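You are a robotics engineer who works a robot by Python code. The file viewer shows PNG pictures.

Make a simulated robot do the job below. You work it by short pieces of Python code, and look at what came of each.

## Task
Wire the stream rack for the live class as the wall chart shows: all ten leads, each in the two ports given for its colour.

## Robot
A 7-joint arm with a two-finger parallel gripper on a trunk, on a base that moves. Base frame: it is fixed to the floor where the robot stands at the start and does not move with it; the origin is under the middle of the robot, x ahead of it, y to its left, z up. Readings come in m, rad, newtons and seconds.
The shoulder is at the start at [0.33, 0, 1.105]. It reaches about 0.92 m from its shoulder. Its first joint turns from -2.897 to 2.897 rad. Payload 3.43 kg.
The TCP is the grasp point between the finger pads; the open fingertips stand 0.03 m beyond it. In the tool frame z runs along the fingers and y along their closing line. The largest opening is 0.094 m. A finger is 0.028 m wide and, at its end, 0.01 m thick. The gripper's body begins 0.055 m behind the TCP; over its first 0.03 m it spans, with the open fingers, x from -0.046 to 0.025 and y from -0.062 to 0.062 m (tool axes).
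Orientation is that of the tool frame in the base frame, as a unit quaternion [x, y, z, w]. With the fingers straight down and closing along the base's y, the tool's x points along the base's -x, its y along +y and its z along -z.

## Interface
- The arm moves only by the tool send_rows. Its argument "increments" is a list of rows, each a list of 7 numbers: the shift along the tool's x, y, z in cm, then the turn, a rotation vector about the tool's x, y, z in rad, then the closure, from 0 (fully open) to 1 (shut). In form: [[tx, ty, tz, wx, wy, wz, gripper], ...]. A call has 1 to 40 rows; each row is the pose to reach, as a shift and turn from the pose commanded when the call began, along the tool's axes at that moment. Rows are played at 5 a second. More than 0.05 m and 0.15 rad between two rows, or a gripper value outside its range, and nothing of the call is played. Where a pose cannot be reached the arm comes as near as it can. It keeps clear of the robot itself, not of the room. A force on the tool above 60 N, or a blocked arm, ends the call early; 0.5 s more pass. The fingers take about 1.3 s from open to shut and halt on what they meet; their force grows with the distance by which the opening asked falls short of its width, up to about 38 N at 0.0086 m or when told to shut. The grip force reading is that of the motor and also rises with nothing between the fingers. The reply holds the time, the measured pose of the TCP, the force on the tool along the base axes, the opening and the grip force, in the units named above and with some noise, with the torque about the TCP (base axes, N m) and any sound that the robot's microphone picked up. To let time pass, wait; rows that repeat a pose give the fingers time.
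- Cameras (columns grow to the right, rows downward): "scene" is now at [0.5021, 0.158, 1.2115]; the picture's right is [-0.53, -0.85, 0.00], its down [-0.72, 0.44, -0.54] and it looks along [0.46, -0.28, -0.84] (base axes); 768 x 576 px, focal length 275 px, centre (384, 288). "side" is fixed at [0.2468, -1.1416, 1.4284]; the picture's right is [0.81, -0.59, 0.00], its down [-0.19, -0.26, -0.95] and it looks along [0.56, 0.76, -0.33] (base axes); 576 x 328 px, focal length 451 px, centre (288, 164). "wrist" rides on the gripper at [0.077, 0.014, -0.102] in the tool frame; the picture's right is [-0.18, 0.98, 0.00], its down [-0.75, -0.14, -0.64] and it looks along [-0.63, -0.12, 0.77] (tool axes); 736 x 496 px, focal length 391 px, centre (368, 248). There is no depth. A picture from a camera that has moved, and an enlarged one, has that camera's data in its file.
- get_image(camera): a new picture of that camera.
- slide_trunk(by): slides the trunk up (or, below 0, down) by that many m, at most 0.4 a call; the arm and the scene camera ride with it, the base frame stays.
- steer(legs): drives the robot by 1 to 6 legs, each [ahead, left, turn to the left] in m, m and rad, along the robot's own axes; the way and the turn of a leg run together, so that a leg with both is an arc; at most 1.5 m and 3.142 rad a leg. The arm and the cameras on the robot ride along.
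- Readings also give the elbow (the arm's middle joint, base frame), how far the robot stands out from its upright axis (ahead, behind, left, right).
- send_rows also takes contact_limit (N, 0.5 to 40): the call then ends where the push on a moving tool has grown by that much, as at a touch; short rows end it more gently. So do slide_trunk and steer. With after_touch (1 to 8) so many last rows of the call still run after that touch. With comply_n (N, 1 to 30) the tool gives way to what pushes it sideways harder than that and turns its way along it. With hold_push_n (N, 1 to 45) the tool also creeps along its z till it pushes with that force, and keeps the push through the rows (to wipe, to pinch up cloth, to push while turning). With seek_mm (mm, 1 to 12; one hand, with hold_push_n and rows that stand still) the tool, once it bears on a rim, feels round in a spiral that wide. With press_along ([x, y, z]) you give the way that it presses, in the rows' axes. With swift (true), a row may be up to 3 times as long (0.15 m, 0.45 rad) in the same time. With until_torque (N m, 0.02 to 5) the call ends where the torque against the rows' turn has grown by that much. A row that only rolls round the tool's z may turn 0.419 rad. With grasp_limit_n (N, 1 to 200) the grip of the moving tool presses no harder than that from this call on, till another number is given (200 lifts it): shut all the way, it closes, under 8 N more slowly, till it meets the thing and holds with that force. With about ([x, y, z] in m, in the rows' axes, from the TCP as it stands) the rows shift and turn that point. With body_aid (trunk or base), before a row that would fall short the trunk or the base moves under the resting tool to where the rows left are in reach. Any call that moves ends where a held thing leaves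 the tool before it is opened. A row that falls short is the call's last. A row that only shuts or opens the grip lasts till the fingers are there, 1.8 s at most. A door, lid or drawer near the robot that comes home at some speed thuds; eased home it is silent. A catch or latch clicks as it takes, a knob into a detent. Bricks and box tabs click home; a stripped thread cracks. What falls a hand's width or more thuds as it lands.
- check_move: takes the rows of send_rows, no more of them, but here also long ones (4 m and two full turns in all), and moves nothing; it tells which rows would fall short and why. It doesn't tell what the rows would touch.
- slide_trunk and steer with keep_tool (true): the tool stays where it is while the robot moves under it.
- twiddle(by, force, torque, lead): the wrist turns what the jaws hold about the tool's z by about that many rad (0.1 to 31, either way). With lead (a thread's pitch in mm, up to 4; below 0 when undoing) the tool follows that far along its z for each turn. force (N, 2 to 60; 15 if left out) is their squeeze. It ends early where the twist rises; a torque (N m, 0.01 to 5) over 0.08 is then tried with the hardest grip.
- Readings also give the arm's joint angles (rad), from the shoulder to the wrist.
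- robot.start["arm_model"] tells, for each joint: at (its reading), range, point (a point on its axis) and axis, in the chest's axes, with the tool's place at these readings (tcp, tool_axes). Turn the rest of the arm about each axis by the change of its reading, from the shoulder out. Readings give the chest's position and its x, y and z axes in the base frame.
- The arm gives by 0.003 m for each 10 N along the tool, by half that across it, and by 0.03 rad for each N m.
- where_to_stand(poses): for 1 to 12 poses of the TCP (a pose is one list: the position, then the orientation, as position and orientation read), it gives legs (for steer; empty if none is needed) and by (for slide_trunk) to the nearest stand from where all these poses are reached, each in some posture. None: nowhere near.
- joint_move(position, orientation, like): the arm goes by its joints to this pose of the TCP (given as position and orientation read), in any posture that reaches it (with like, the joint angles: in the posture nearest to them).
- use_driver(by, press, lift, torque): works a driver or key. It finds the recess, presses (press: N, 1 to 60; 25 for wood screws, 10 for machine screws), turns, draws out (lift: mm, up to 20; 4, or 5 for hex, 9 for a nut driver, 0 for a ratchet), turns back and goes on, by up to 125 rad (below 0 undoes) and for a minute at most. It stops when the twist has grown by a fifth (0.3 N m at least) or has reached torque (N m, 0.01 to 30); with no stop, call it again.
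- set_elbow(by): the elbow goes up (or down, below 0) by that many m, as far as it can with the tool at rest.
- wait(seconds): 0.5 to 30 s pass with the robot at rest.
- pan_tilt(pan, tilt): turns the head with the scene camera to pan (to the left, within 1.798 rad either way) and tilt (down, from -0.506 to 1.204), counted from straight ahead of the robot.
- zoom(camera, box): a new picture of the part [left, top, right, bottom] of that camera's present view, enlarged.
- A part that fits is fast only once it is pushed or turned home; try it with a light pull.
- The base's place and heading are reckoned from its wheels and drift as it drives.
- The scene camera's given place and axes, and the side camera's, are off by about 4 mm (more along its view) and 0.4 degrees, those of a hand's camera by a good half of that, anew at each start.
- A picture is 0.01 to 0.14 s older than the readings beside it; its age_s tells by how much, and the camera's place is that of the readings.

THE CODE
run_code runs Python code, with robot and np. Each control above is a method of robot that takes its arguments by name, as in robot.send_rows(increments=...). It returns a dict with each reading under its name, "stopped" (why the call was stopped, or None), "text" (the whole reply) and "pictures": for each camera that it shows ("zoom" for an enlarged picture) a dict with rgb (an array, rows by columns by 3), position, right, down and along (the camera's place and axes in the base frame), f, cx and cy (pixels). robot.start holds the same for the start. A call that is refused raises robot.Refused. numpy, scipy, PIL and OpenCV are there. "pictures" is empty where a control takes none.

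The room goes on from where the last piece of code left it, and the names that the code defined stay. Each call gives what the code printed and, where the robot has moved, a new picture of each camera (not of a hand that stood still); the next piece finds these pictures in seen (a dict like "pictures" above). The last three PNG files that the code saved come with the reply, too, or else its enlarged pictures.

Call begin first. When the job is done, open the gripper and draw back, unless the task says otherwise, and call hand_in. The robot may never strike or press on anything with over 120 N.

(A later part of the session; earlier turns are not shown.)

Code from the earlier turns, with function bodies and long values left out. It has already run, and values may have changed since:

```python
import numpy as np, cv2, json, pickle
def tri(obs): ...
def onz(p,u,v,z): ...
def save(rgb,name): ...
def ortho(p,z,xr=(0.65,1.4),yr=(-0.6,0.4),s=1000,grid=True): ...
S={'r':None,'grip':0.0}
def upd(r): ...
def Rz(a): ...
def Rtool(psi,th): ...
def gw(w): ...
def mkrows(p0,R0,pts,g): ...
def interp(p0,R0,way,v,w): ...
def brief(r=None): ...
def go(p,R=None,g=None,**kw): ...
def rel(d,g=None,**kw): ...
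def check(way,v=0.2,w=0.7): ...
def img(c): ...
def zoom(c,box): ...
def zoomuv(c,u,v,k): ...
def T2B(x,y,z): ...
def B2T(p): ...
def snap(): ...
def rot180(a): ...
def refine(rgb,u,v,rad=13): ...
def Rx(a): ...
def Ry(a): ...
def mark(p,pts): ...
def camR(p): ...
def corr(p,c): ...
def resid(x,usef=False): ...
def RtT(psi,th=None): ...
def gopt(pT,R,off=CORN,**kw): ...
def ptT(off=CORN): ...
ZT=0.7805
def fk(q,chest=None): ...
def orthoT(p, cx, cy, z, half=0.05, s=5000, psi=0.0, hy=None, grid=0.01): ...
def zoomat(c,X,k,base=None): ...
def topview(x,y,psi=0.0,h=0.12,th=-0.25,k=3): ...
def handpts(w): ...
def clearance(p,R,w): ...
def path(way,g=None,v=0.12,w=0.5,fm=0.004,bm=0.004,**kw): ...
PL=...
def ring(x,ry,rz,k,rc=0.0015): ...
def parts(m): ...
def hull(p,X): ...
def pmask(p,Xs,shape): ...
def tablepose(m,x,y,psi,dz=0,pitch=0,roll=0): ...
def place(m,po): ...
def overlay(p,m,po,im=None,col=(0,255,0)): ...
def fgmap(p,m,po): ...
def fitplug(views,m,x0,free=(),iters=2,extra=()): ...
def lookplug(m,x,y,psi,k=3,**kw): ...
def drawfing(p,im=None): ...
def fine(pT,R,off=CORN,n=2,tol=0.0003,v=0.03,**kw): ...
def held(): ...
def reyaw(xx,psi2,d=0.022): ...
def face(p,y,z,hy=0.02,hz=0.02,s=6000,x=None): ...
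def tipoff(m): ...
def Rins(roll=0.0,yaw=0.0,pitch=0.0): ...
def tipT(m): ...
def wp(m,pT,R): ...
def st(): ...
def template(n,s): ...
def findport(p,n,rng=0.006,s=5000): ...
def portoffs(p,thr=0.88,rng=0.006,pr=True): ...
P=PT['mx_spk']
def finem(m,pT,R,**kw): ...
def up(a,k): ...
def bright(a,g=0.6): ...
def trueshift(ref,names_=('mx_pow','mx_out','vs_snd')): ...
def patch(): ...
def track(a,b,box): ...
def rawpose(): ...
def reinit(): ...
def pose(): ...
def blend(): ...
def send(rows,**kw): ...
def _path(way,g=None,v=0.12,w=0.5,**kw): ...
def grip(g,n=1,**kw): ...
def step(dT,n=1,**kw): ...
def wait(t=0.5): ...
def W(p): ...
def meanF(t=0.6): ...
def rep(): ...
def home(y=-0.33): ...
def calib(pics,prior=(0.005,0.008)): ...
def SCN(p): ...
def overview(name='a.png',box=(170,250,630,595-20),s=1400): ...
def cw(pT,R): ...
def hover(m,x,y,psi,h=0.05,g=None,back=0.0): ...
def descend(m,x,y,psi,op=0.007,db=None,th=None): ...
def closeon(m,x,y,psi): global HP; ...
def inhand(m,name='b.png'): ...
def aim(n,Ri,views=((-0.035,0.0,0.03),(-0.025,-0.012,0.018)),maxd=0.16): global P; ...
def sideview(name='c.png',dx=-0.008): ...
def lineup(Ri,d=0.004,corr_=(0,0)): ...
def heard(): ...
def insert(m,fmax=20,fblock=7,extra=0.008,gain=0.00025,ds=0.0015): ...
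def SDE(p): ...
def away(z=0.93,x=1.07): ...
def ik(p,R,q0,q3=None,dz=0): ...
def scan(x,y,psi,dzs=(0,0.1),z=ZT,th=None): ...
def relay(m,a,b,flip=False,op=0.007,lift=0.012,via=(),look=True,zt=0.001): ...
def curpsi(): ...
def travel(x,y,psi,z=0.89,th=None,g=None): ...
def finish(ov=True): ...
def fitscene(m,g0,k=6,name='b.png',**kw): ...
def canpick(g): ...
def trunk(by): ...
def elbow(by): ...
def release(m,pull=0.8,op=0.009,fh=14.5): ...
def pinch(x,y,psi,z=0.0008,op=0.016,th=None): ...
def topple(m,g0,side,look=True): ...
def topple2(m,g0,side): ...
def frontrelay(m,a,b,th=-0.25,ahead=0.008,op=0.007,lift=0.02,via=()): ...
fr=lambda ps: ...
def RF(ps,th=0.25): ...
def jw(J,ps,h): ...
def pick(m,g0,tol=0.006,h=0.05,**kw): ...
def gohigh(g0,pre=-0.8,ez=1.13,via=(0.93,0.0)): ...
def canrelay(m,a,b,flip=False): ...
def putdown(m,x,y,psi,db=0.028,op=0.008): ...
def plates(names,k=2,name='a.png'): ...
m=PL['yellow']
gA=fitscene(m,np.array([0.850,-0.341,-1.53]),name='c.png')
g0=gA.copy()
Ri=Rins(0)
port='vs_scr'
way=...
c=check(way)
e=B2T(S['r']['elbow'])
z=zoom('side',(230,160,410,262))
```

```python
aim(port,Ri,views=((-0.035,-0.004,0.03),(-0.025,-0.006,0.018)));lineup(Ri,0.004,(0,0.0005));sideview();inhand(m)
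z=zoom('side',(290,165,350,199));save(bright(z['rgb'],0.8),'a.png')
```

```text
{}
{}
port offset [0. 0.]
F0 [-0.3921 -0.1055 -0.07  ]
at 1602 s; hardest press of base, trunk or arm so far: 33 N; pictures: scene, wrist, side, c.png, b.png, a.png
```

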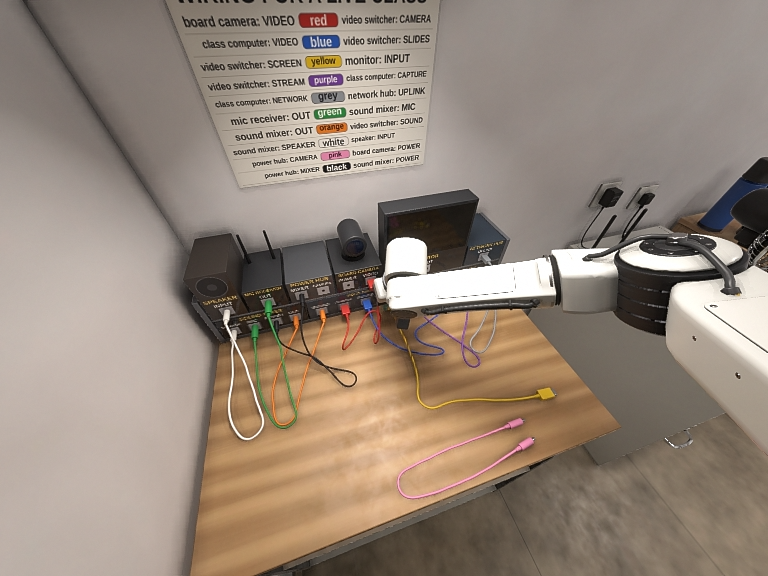

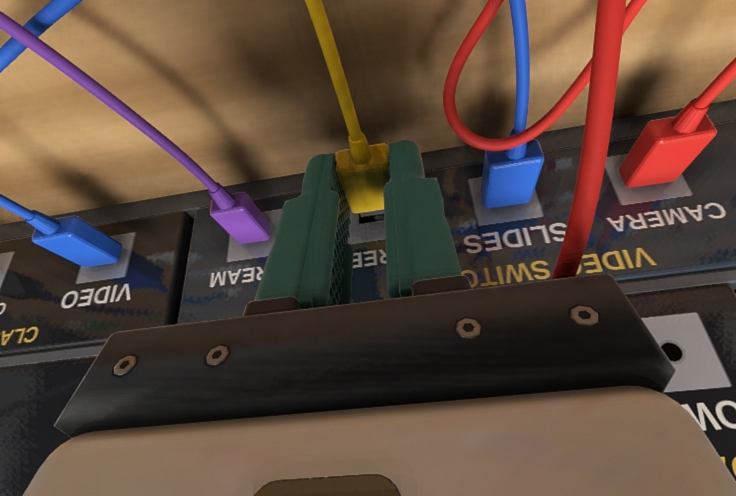

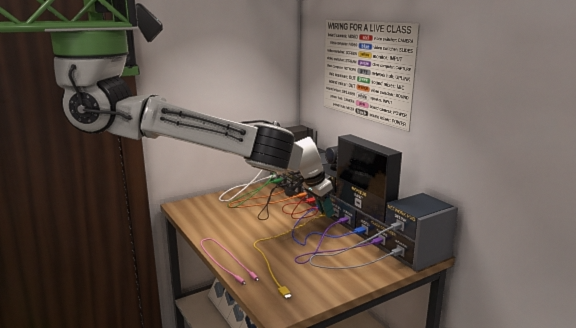

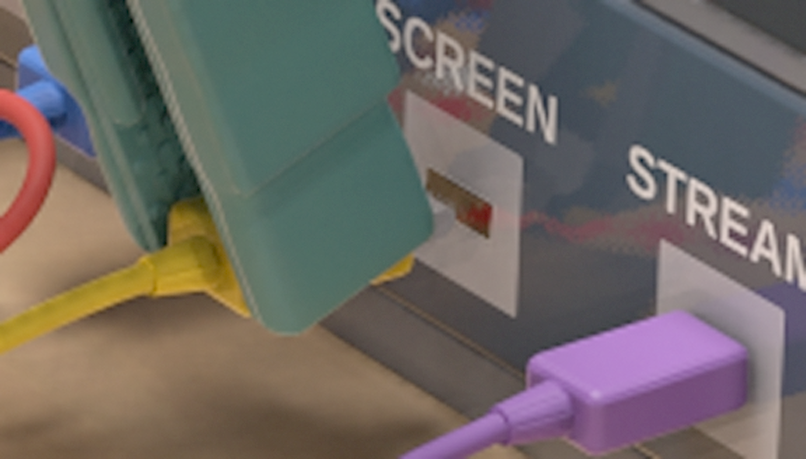

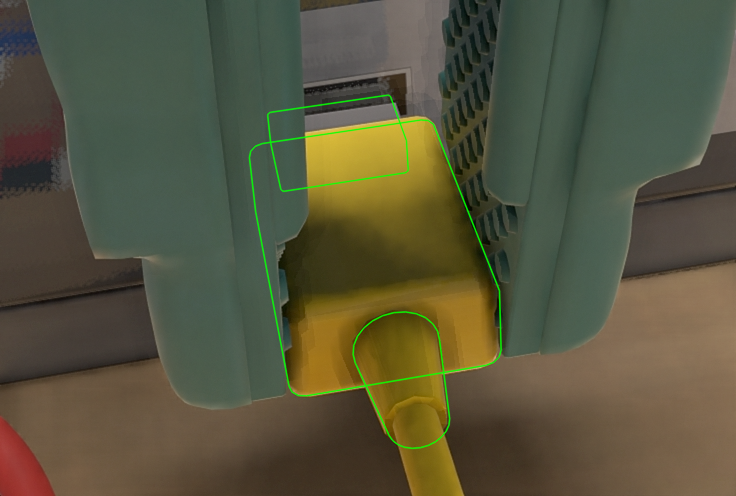

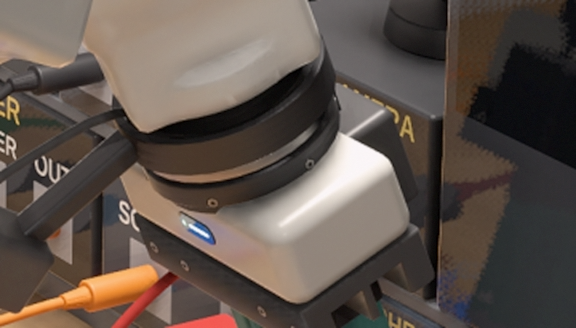

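```python
step([0,-0.0012,0.0002],2);wait()
res=insert(m);print(res)
if res=='snap' and release(m,op=0.007):
    sideview();away();home();overview()
else: sideview();inhand(m)
```

```text
[-2.5 -1.2  0.7] [ 0.1  0.1 -0.6] 
[-1.  -1.2  0.5] [0.6 0.7 0.2] 
[ 0.5 -1.   0.5] [ 0.3  0.3 -0.4] 
[ 2.  -1.   0.5] [-1.5  0.1 -1.1] 
[ 3.5 -1.   0.3] [-0.2  0.1  0.1] 
[ 5.  -1.   0.3] [-3.2 -0.4  2.1] 
[ 6.5 -1.   0.8] [-4.7 -0.5  0.5] 
[ 8.  -1.   0.8] [-7.2 -0.4  0.6] 
[ 9.5 -1.   0.8] [-9.  -0.1  0.7] 
[11.  -1.   0.9] [-8.6 -0.2  0.5] 
[12.5 -1.   0.9] [-8.9  1.2  1.1] heard: snap
snap
snap
home [13.5 -1.   0.9] [-9.9 -0.1  0.8] []
home [14.5 -1.   0.9] [-11.5  -1.1   1.2] []
home [15.5 -1.   0.9] [-15.   -1.8   2.1] []
pull [ 2.9 -0.3 -1.2] at [ 9.5 -1.   0.9] []
at 1631 s; hardest press of base, trunk or arm so far: 33 N; pictures: scene, wrist, side, c.png, a.png
```

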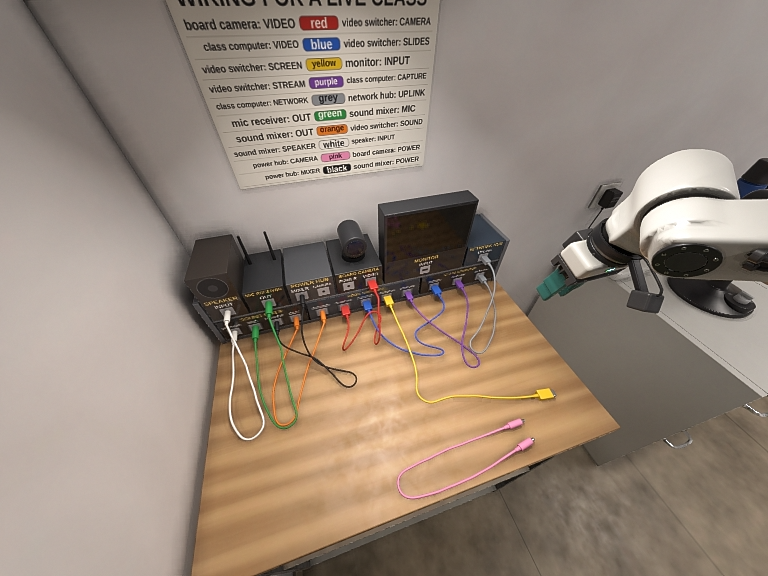

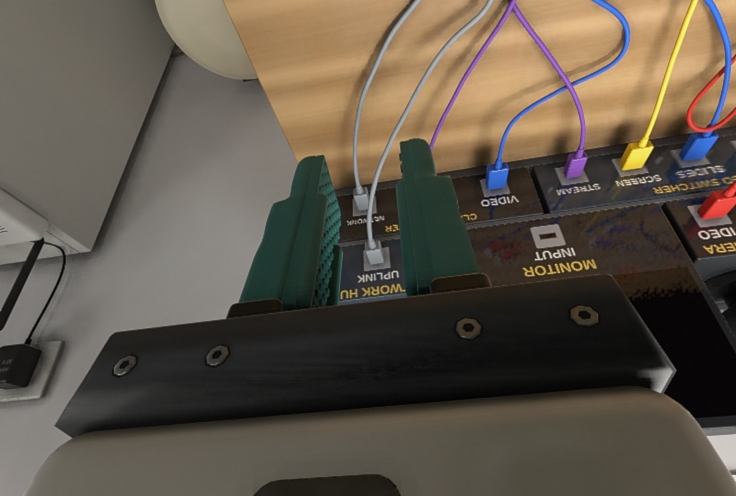

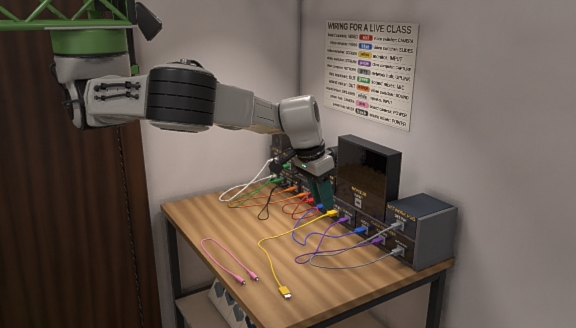

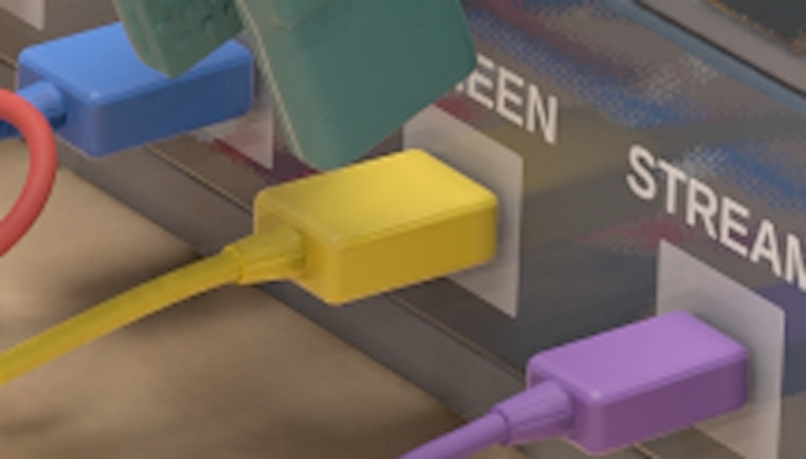

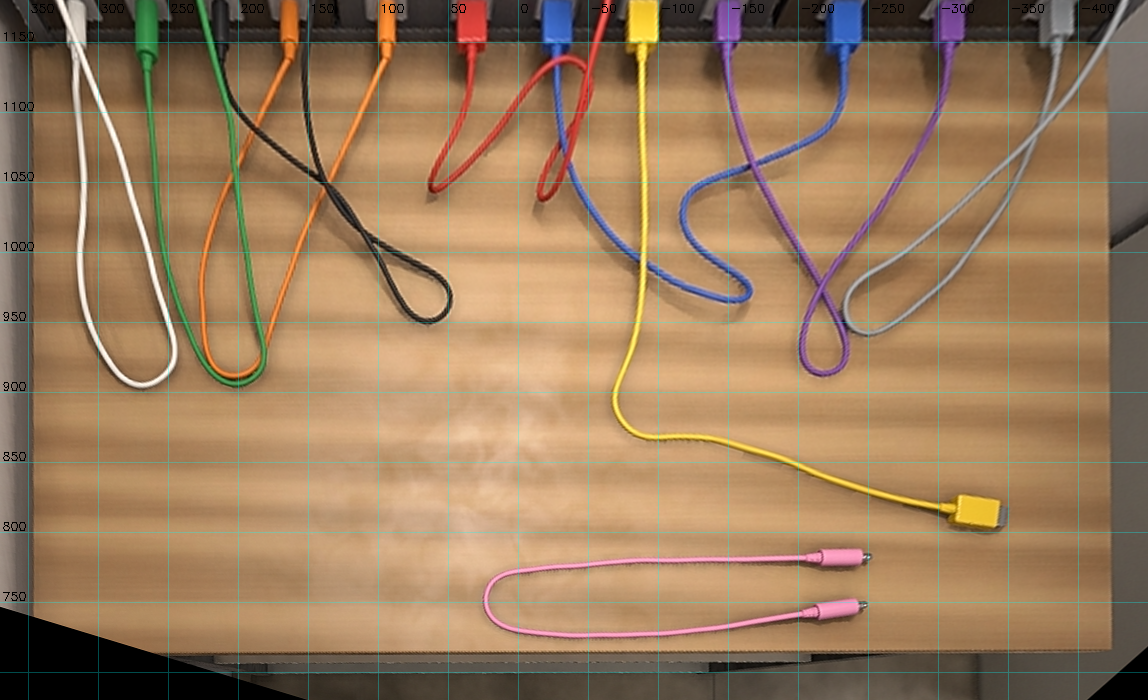

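```python
g0=fitscene(m,np.array([0.8125,-0.341,-1.68]),name='c.png')
travel(0.90,-0.34,-0.7,z=0.90,g=gw(0.04));e=B2T(S['r']['elbow'])[2];print(e)
if abs(e-1.12)>0.03: elbow(1.12-e)
travel(*g0);print(np.round(S['r']['joint angles'],2),B2T(S['r']['elbow']));xx=pick(m,g0);print(B2T(S['r']['elbow']))
Ri=Rins(0);port='mon_in'
way=[wp(m,[0.85,-0.35,0.86],Rins(0,-1.5)),wp(m,[0.97,-0.31,0.90],Rins(0,-1.0)),wp(m,[1.05,-0.24,0.92],Rins(0,-0.45)),wp(m,[1.095,-0.186,0.925],Ri)]
c=check(way);assert 'every' in c,c
path(way,v=0.07);wait();e=B2T(S['r']['elbow']);print(e)
inhand(m);z=zoom('side',(230,140,410,242));save(bright(z['rgb'],0.8),'c.png')
```

```text
scene fit [ 0.8116 -0.34   -1.7204]
1.1949
[ 1.57  1.3  -1.9   2.37  0.75 -1.53  1.57] [ 0.5303 -0.4564  1.1222]
[ 1.46  1.38 -1.95  2.4   1.   -1.84  2.72] [ 0.5697 -0.4596  1.1524]
plug [ 0.8146 -0.3402 -1.7132]
touch [-0.   0.  -0.5] [0.4, -0.5, 0.9] True
w 0.0185 gf 38.0 F [-0.1, 0.3, -0.5]
in hand [-0.0136  0.      0.0367]
[ 0.5728 -0.4477  1.1092]
[ 0.7211 -0.4009  1.228 ]
at 1653 s; hardest press of base, trunk or arm so far: 33 N; pictures: scene, wrist, side, a.png, b.png, c.png
```

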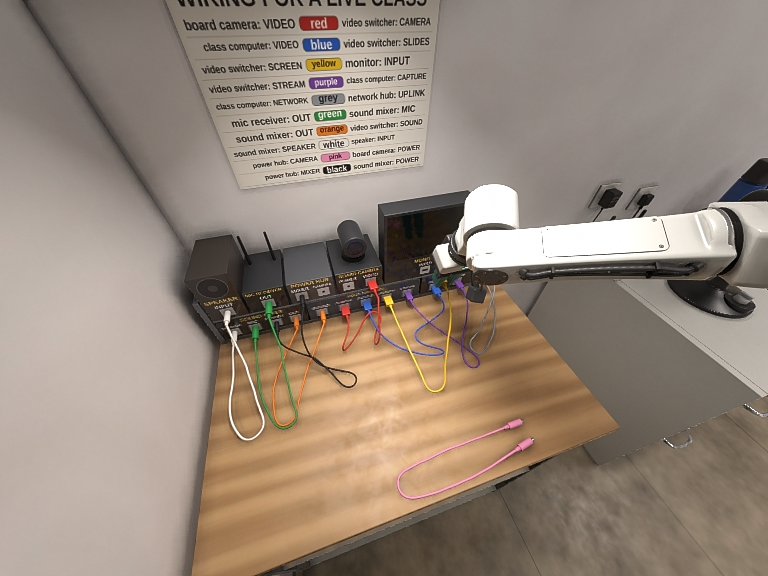

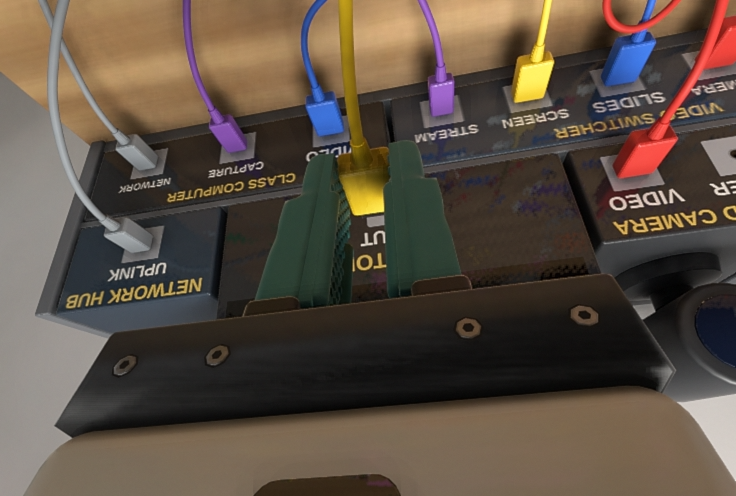

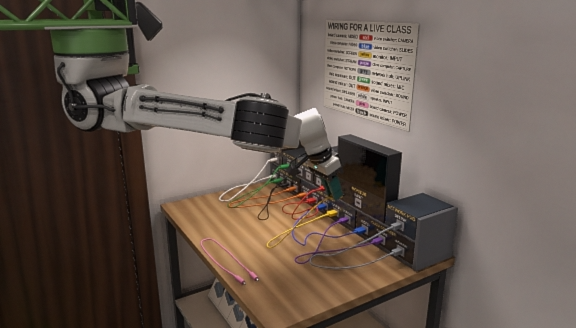

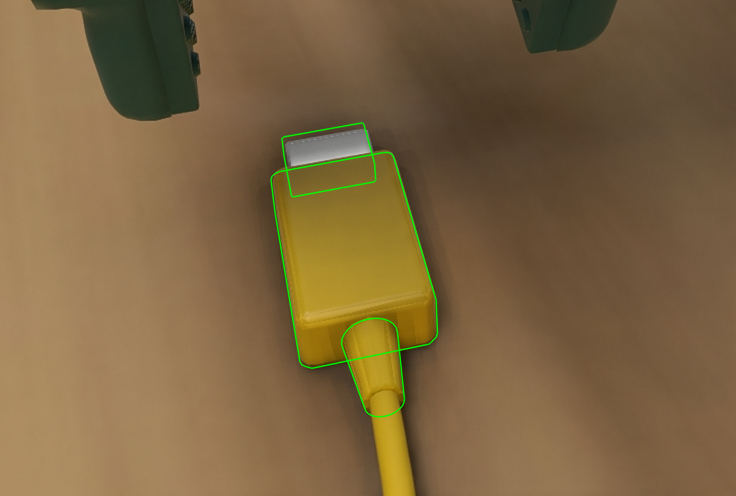

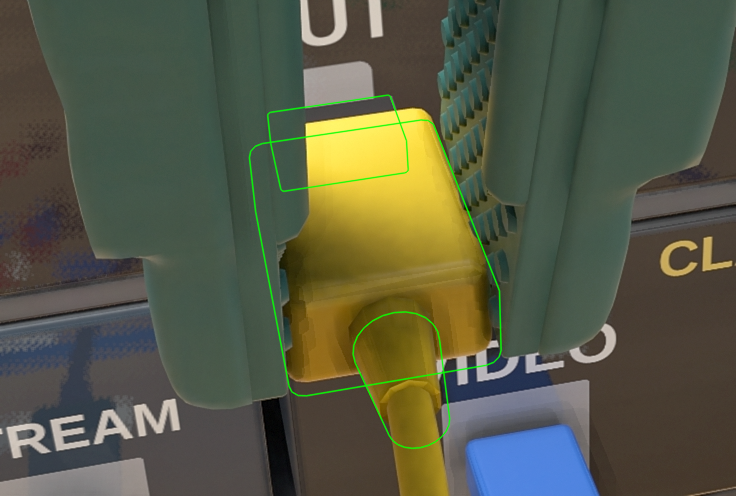

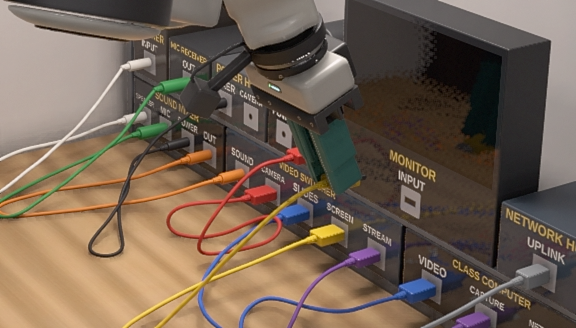

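```python
aim(port,Ri,views=((-0.035,0.0,0.03),(-0.025,-0.001,0.018)));lineup(Ri,0.005,(-0.001,0.0));sideview();inhand(m)
z=zoom('side',(290,100,400,200));save(bright(z['rgb'],0.8),'a.png');print(B2T(S['r']['elbow']))
```

```text
{}
{}
port offset [0. 0.]
F0 [ 0.218  -0.1913 -0.18  ]
[ 0.7572 -0.3659  1.1968]
at 1659 s; hardest press of base, trunk or arm so far: 33 N; pictures: scene, wrist, side, c.png, b.png, a.png
```

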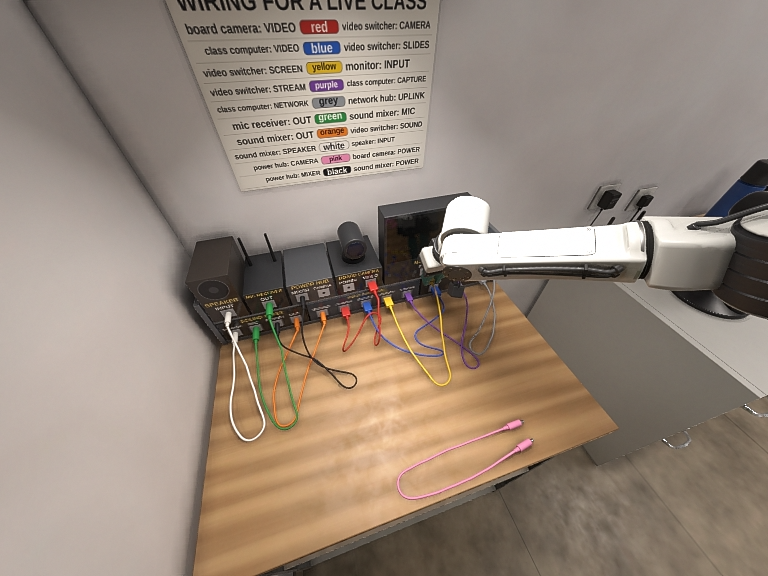

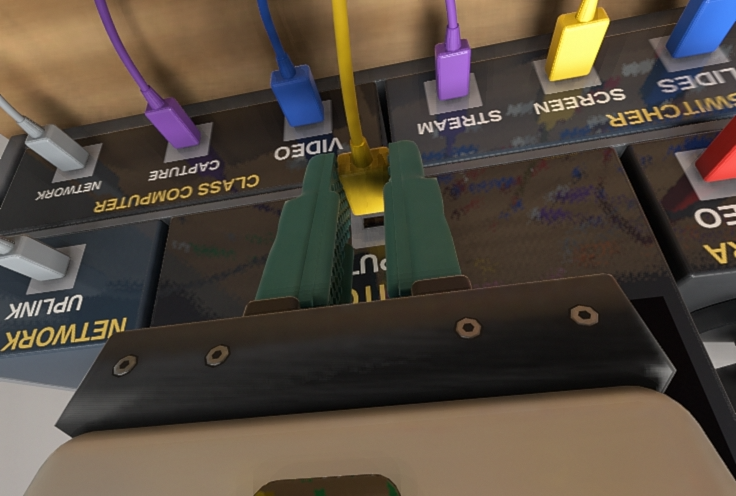

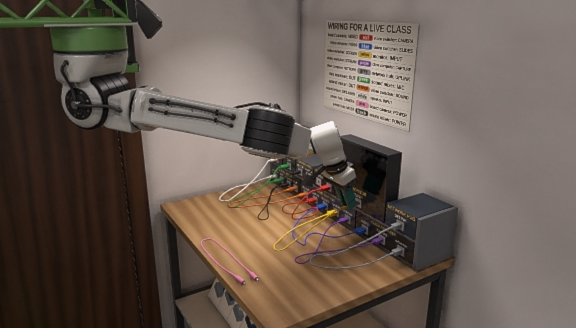

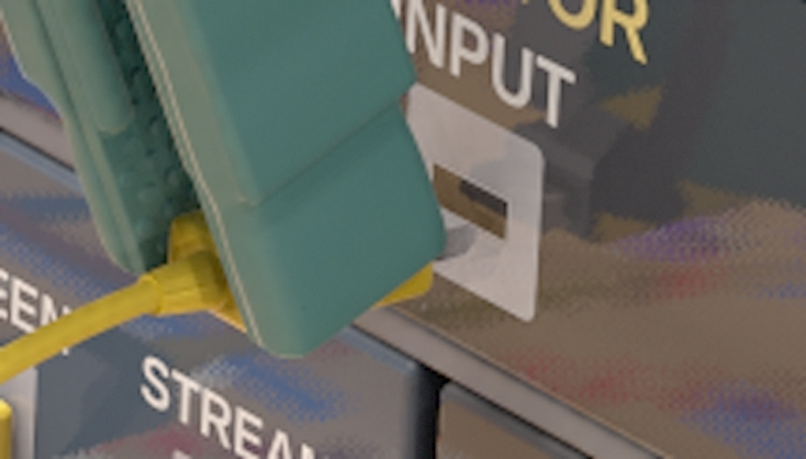

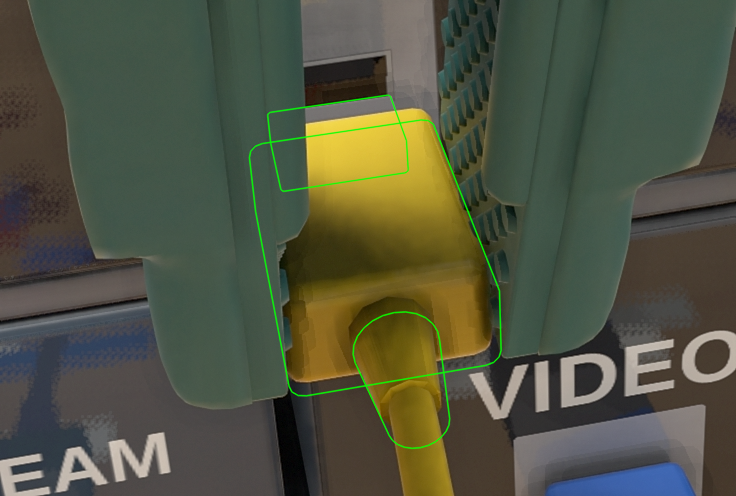

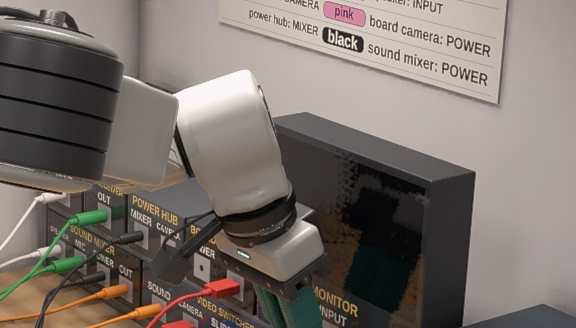

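```python
step([0,0.0004,0.0008],2);wait();print(finish())
```

```text
[-3.5 -0.6  0.8] [-0.4  0.6  0.5] 
[-2.  -0.6  0.8] [-0.4  0.3 -0.1] 
[-0.5 -0.6  0.8] [-0.5 -1.2  0.5] 
[ 1.  -0.9  0.8] [-4.2  0.8  1.3] 
[ 2.5 -0.7  1.1] [-9.2  1.2  0.4] 
blocked
False
at 1666 s; hardest press of base, trunk or arm so far: 33 N; pictures: scene, wrist, side, c.png, b.png
```

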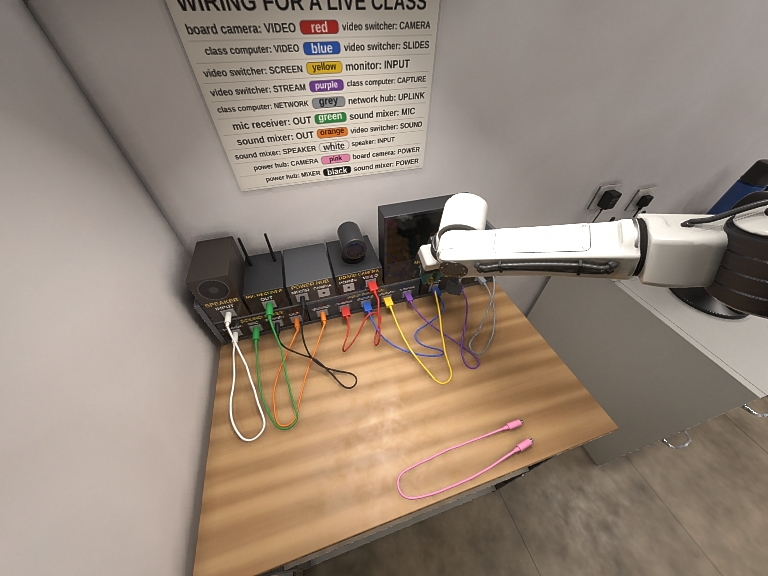

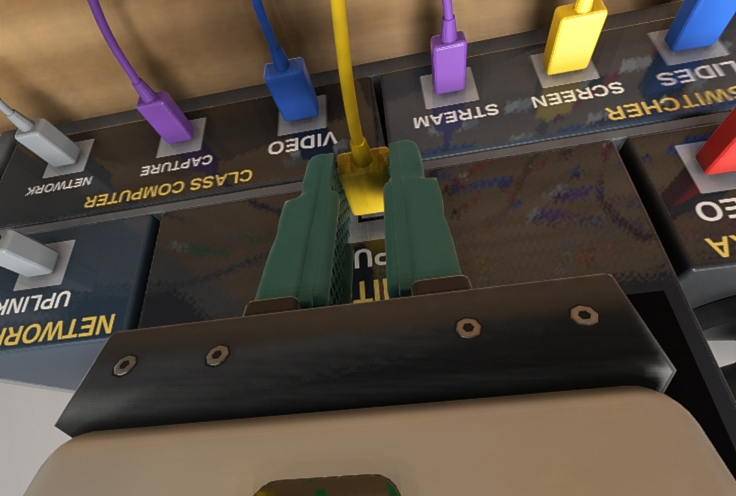

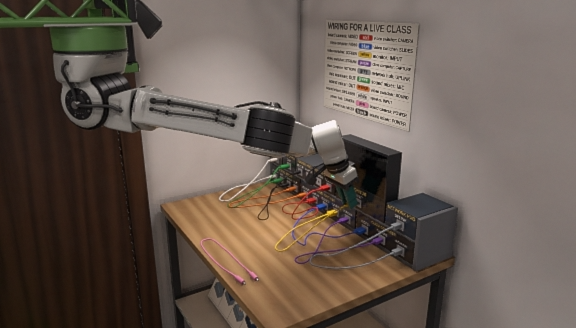

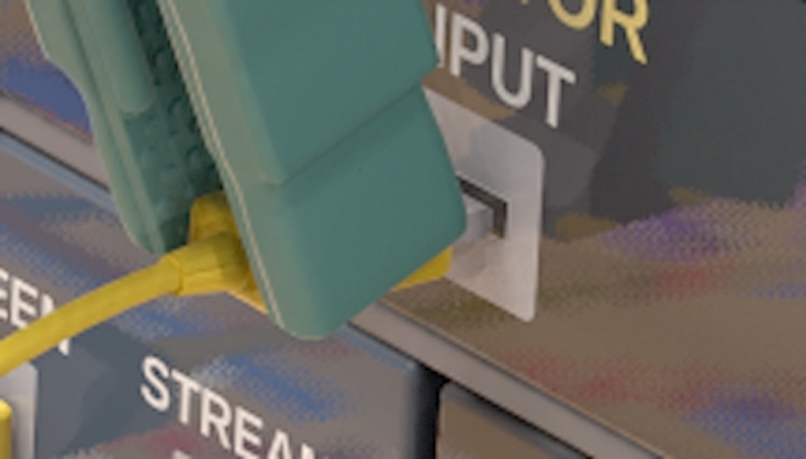

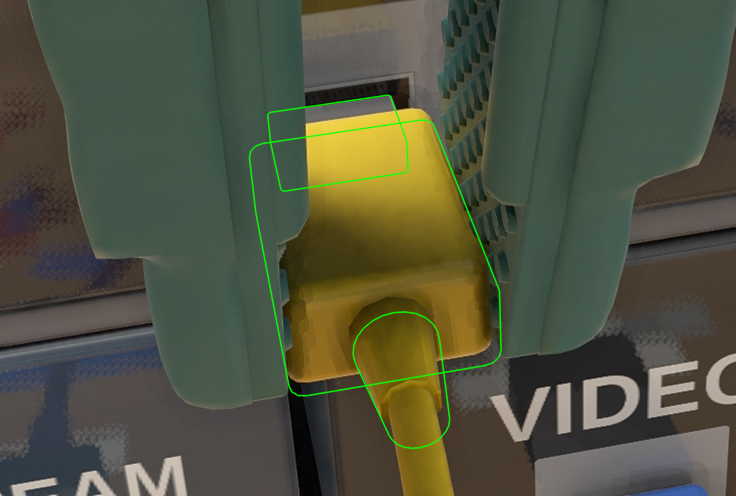

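```python
step([-0.0045,0,0],3);step([0,-0.0013,0.0011],2);wait();S['F0']=meanF(0.5);print((tipT(m)-P)*1000,S['F0']);sideview();inhand(m)
```

```text
[-2.     -1.9991  2.225 ] [ 0.2176  0.2605 -0.39  ]
at 1669 s; hardest press of base, trunk or arm so far: 33 N; pictures: scene, wrist, side, c.png, b.png
```

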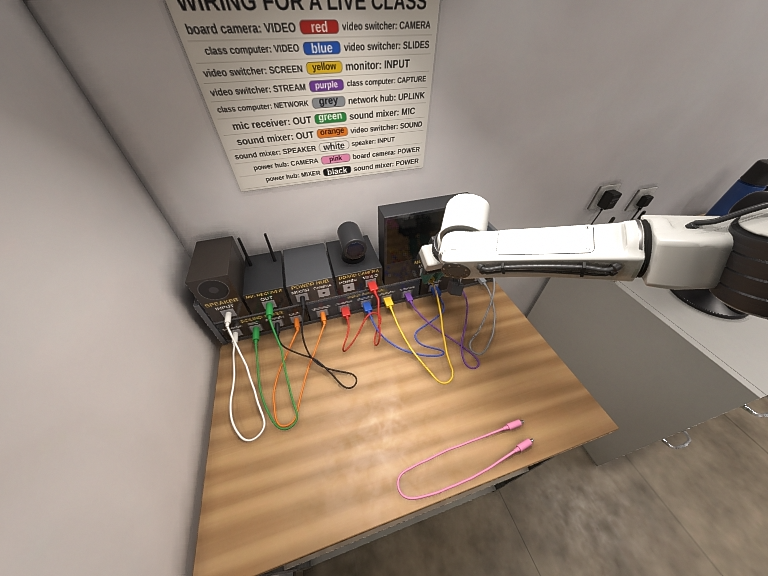

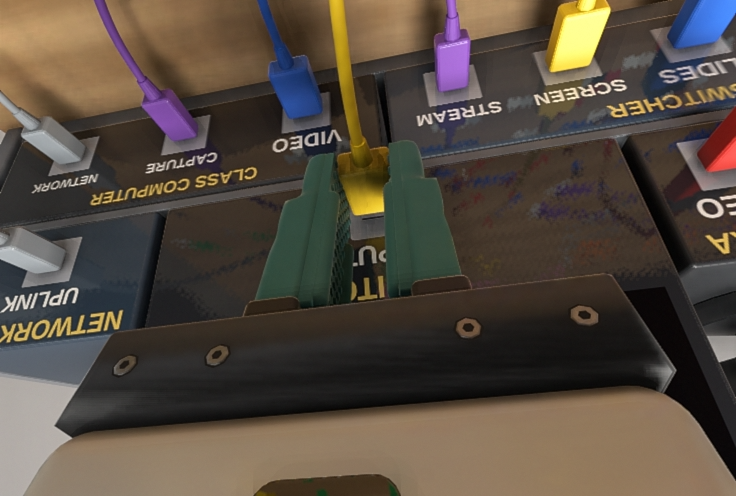

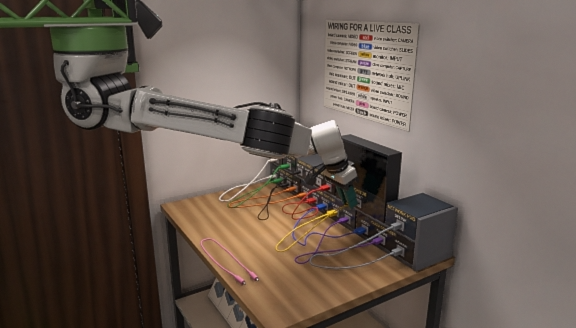

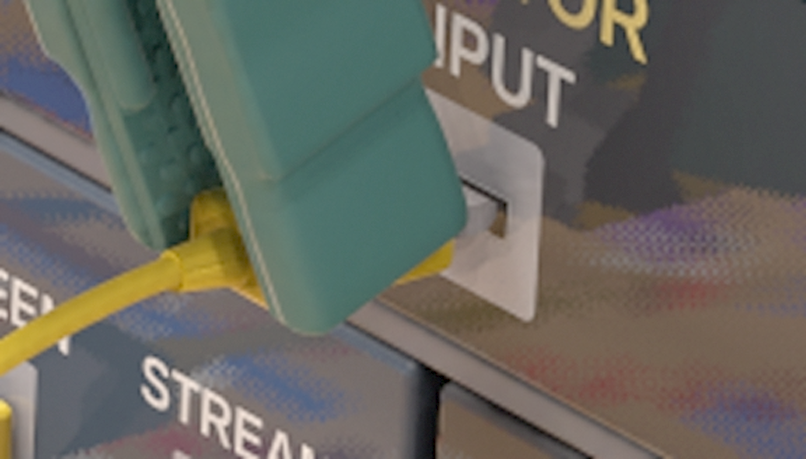

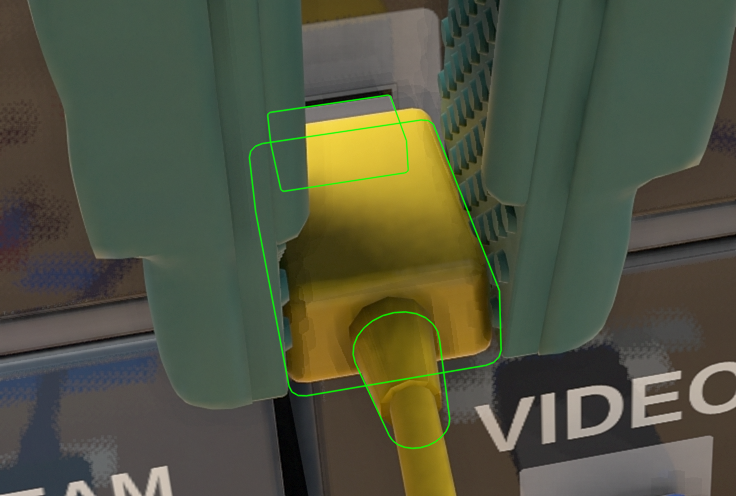

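```python
step([0,-0.0002,-0.0002],1);print(finish())
```

```text
[-0.5 -2.2  2. ] [ 0.  -0.1 -1.3] 
[ 1.  -2.2  1.7] [-2.2 -0.  -4. ] 
[ 2.5 -2.2  1.1] [-4.8  0.8 -0.8] 
[ 4.  -2.   0.9] [-5.8 -1.3 -1.6] 
[ 5.5 -2.3  0.5] [-8.  -1.   0.3] 
[ 7.  -2.6  0.5] [-11.1  -0.7   1.2] 
[ 8.5 -2.6  0.6] [-9.2 -0.2  0.4] 
[10.  -2.6  0.6] [-9.3 -0.6  1. ] heard: snap
snap
home [11.  -2.6  0.6] [-10.    0.3   0.5] []
home [12.  -2.6  0.6] [-12.8  -0.8   1. ] []
home [13.  -2.6  0.6] [-15.8  -1.1   1.6] []
pull [ 2.  -0.1  0.8] at [ 7.5 -2.6  0.6] []
True
at 1693 s; hardest press of base, trunk or arm so far: 33 N; pictures: scene, wrist, side, c.png, a.png
```

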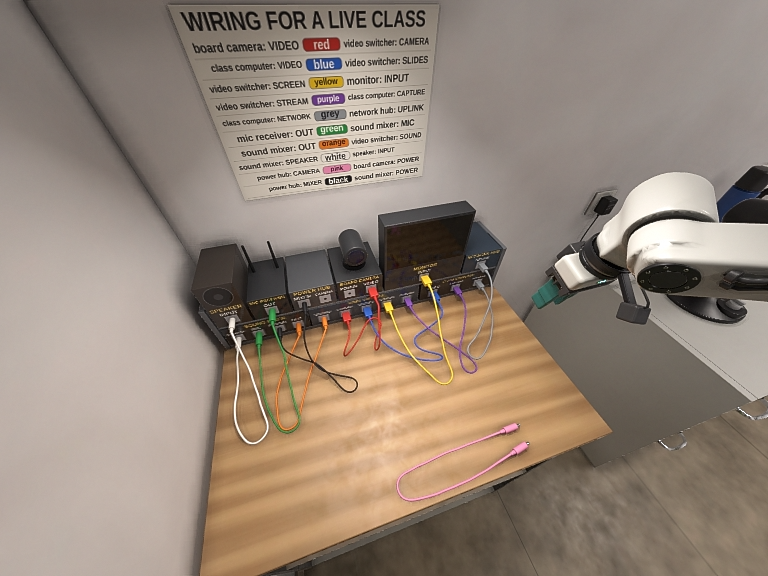

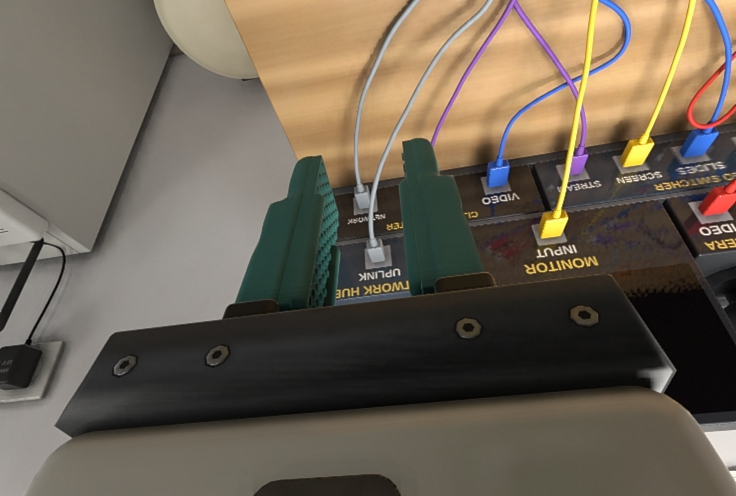

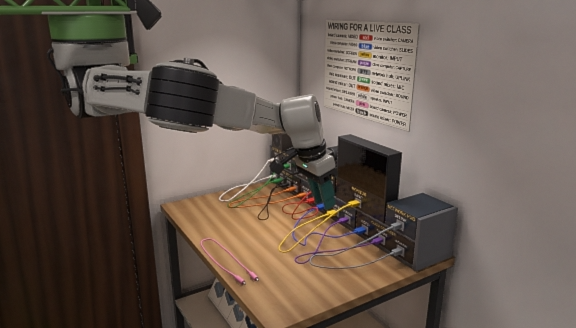

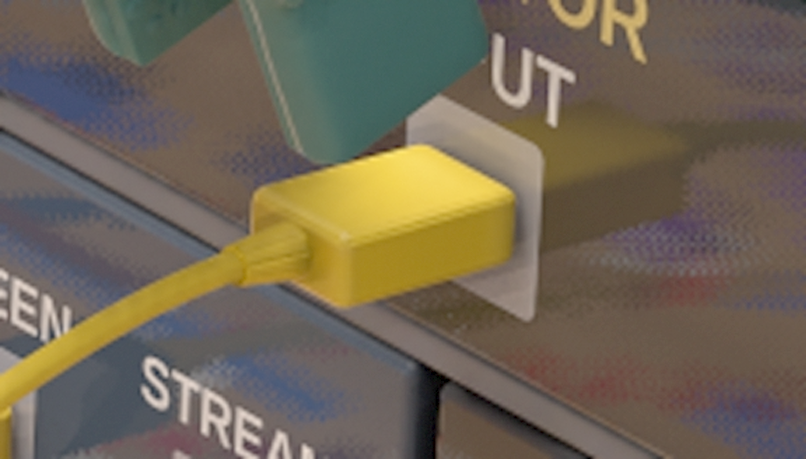

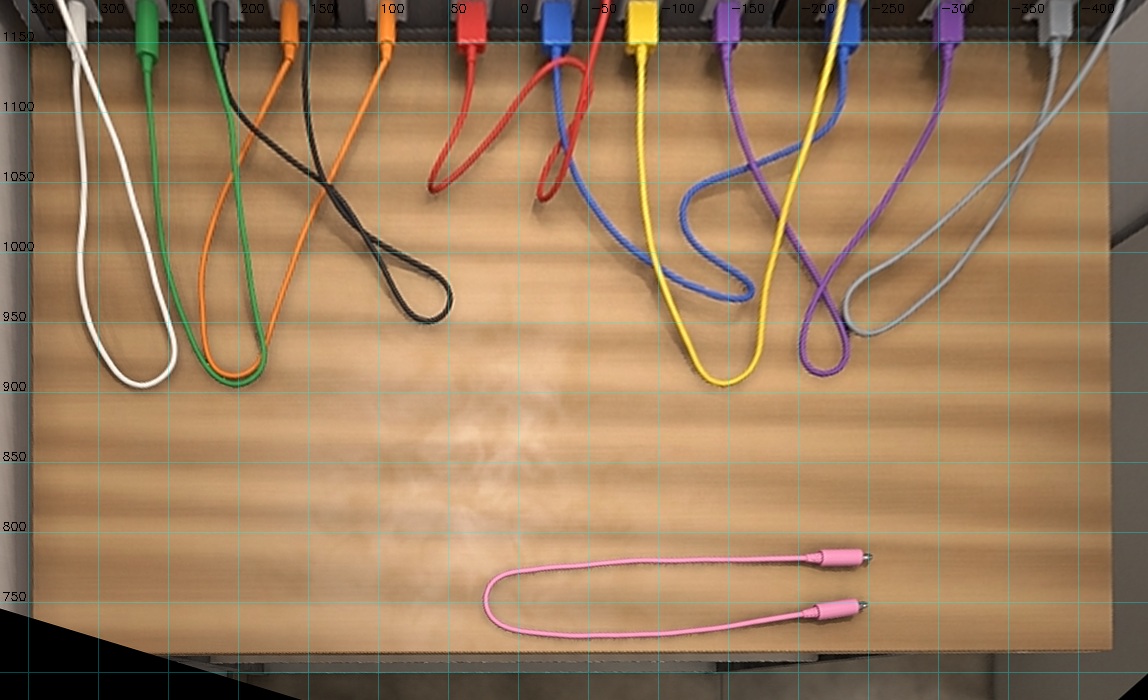

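```python
PL['pink']=dict(PL['black']);m=PL['pink']
gA=fitscene(m,np.array([0.783,-0.243,-1.57]),name='c.png');gB=fitscene(m,np.array([0.748,-0.243,-1.35]),name='b.png')
cz=S['r']['chest position'][2];print(cz)
for zz in(ZT,ZT+0.06): scan(*gA,dzs=(0,1.39-cz),z=zz)
```

```text
scene fit [ 0.7817 -0.2433 -1.5558]
scene fit [ 0.7467 -0.2401 -1.4217]
1.2689
0 [ 1.15 -0.28 -1.    2.06 -0.65 -1.78  1.22] err 0.000 margin 0.23 elbow [ 0.49 -0.01  0.91]
0 [ 1.67 -0.43 -1.34  1.99 -0.81 -1.72  1.02] err 0.115 margin 0.29 elbow [0.54 0.04 0.93]
0 [ 1.73  0.06 -1.82  1.98 -0.34 -2.12  1.52] err 0.219 margin -0.11 elbow [ 0.53 -0.12  0.9 ]
0 [ 1.69  0.63 -2.23  2.21  0.19 -2.04  2.22] err 0.051 margin -0.03 elbow [ 0.5  -0.31  0.96]
0 [ 1.09  1.41 -2.5   2.32  0.72 -1.48  3.11] err 0.000 margin -0.10 elbow [ 0.68 -0.41  1.18]
0.12109999999999999 [ 1.42 -0.44 -1.    1.71 -0.74 -1.31  1.2 ] err 0.000 margin 0.69 elbow [0.5  0.04 1.05]
0.12109999999999999 [ 1.67 -0.34 -1.31  1.58 -0.73 -1.5   1.27] err 0.203 margin 0.51 elbow [0.54 0.01 1.04]
0.12109999999999999 [ 1.72  0.05 -1.82  1.56 -0.31 -1.78  1.68] err 0.283 margin 0.22 elbow [ 0.53 -0.12  1.02]
0.12109999999999999 [ 1.7   0.51 -2.28  1.81  0.11 -1.75  2.18] err 0.135 margin 0.25 elbow [ 0.5  -0.27  1.05]
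0.12109999999999999 [ 1.3   0.98 -2.5   1.95  0.43 -1.52  2.79] err 0.000 margin 0.07 elbow [ 0.6  -0.38  1.16]
0 [ 1.02 -0.15 -1.    2.2  -0.59 -2.03  1.24] err 0.000 margin -0.02 elbow [ 0.5  -0.06  0.9 ]
0 [ 1.66 -0.44 -1.39  2.15 -0.84 -1.81  0.93] err 0.019 margin 0.20 elbow [0.54 0.04 0.93]
0 [ 1.73  0.04 -1.81  2.17 -0.42 -2.22  1.41] err 0.121 margin -0.21 elbow [ 0.53 -0.12  0.9 ]
0 [ 1.45  1.01 -2.2   2.43  0.57 -2.01  2.65] err 0.000 margin 0.00 elbow [ 0.56 -0.4   1.05]
0 [ 0.99  1.66 -2.5   2.47  0.86 -1.36  3.23] err 0.000 margin -0.23 elbow [ 0.72 -0.4   1.27]
0.12109999999999999 [ 1.29 -0.38 -1.    1.9  -0.7  -1.53  1.2 ] err 0.000 margin 0.47 elbow [0.49 0.02 1.04]
0.12109999999999999 [ 1.67 -0.4  -1.31  1.79 -0.77 -1.61  1.14] err 0.178 margin 0.39 elbow [0.54 0.03 1.05]
0.12109999999999999 [ 1.73  0.07 -1.83  1.77 -0.31 -1.97  1.61] err 0.274 margin 0.04 elbow [ 0.53 -0.13  1.02]
0.12109999999999999 [ 1.7   0.58 -2.26  2.02  0.16 -1.9   2.21] err 0.106 margin 0.11 elbow [ 0.5  -0.29  1.07]
0.12109999999999999 [ 1.2   1.18 -2.5   2.15  0.57 -1.54  2.94] err 0.000 margin 0.06 elbow [ 0.64 -0.4   1.22]
at 1693 s; hardest press of base, trunk or arm so far: 33 N; pictures: c.png, b.png
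```

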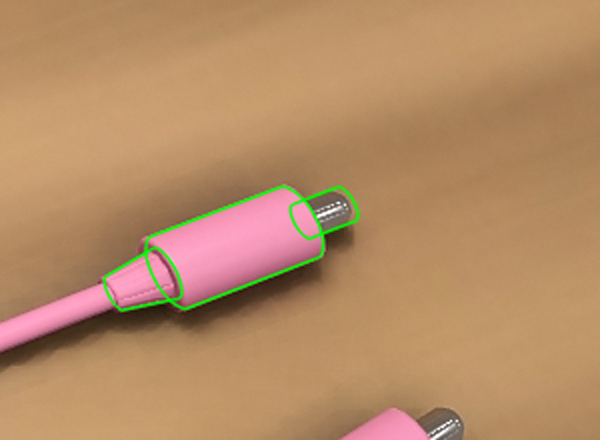

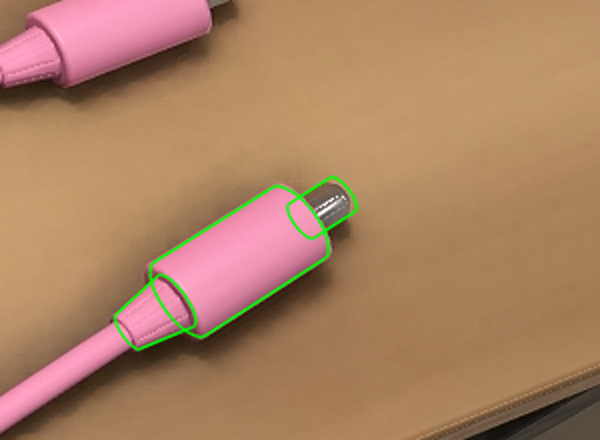

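```python
g0=gA.copy();travel(0.90,-0.28,-0.6,z=0.90,g=gw(0.04));trunk(1.39-S['r']['chest position'][2]);e=B2T(S['r']['elbow'])[2];print(e)
if abs(e-1.13)>0.02: elbow(1.13-e)
travel(*g0,z=0.86);print(np.round(S['r']['joint angles'],2),B2T(S['r']['elbow']));xx=pick(m,g0,db=0.027);print(B2T(S['r']['elbow']))
```

```text
None [0.4818, -0.1466, 1.3855] [-0.581, 0.029]
1.232
[ 1.63  0.87 -2.15  2.13  0.3  -1.46  1.35] [ 0.5117 -0.375   1.1298]
[ 1.9   0.51 -2.37  2.11 -0.   -1.93  2.07] [ 0.4689 -0.2593  1.0465]
plug [ 0.7837 -0.2416 -1.5595]
touch [-0.   0.  -0.2] [-0.8, -0.2, 0.6] True
w 0.0102 gf 37.5 F [-0.3, 0.8, 0.9]
in hand [-0.0129  0.      0.0356]
[ 0.4695 -0.2614  1.0502]
at 1712 s; hardest press of base, trunk or arm so far: 33 N; pictures: scene, wrist, side, a.png, b.png
```

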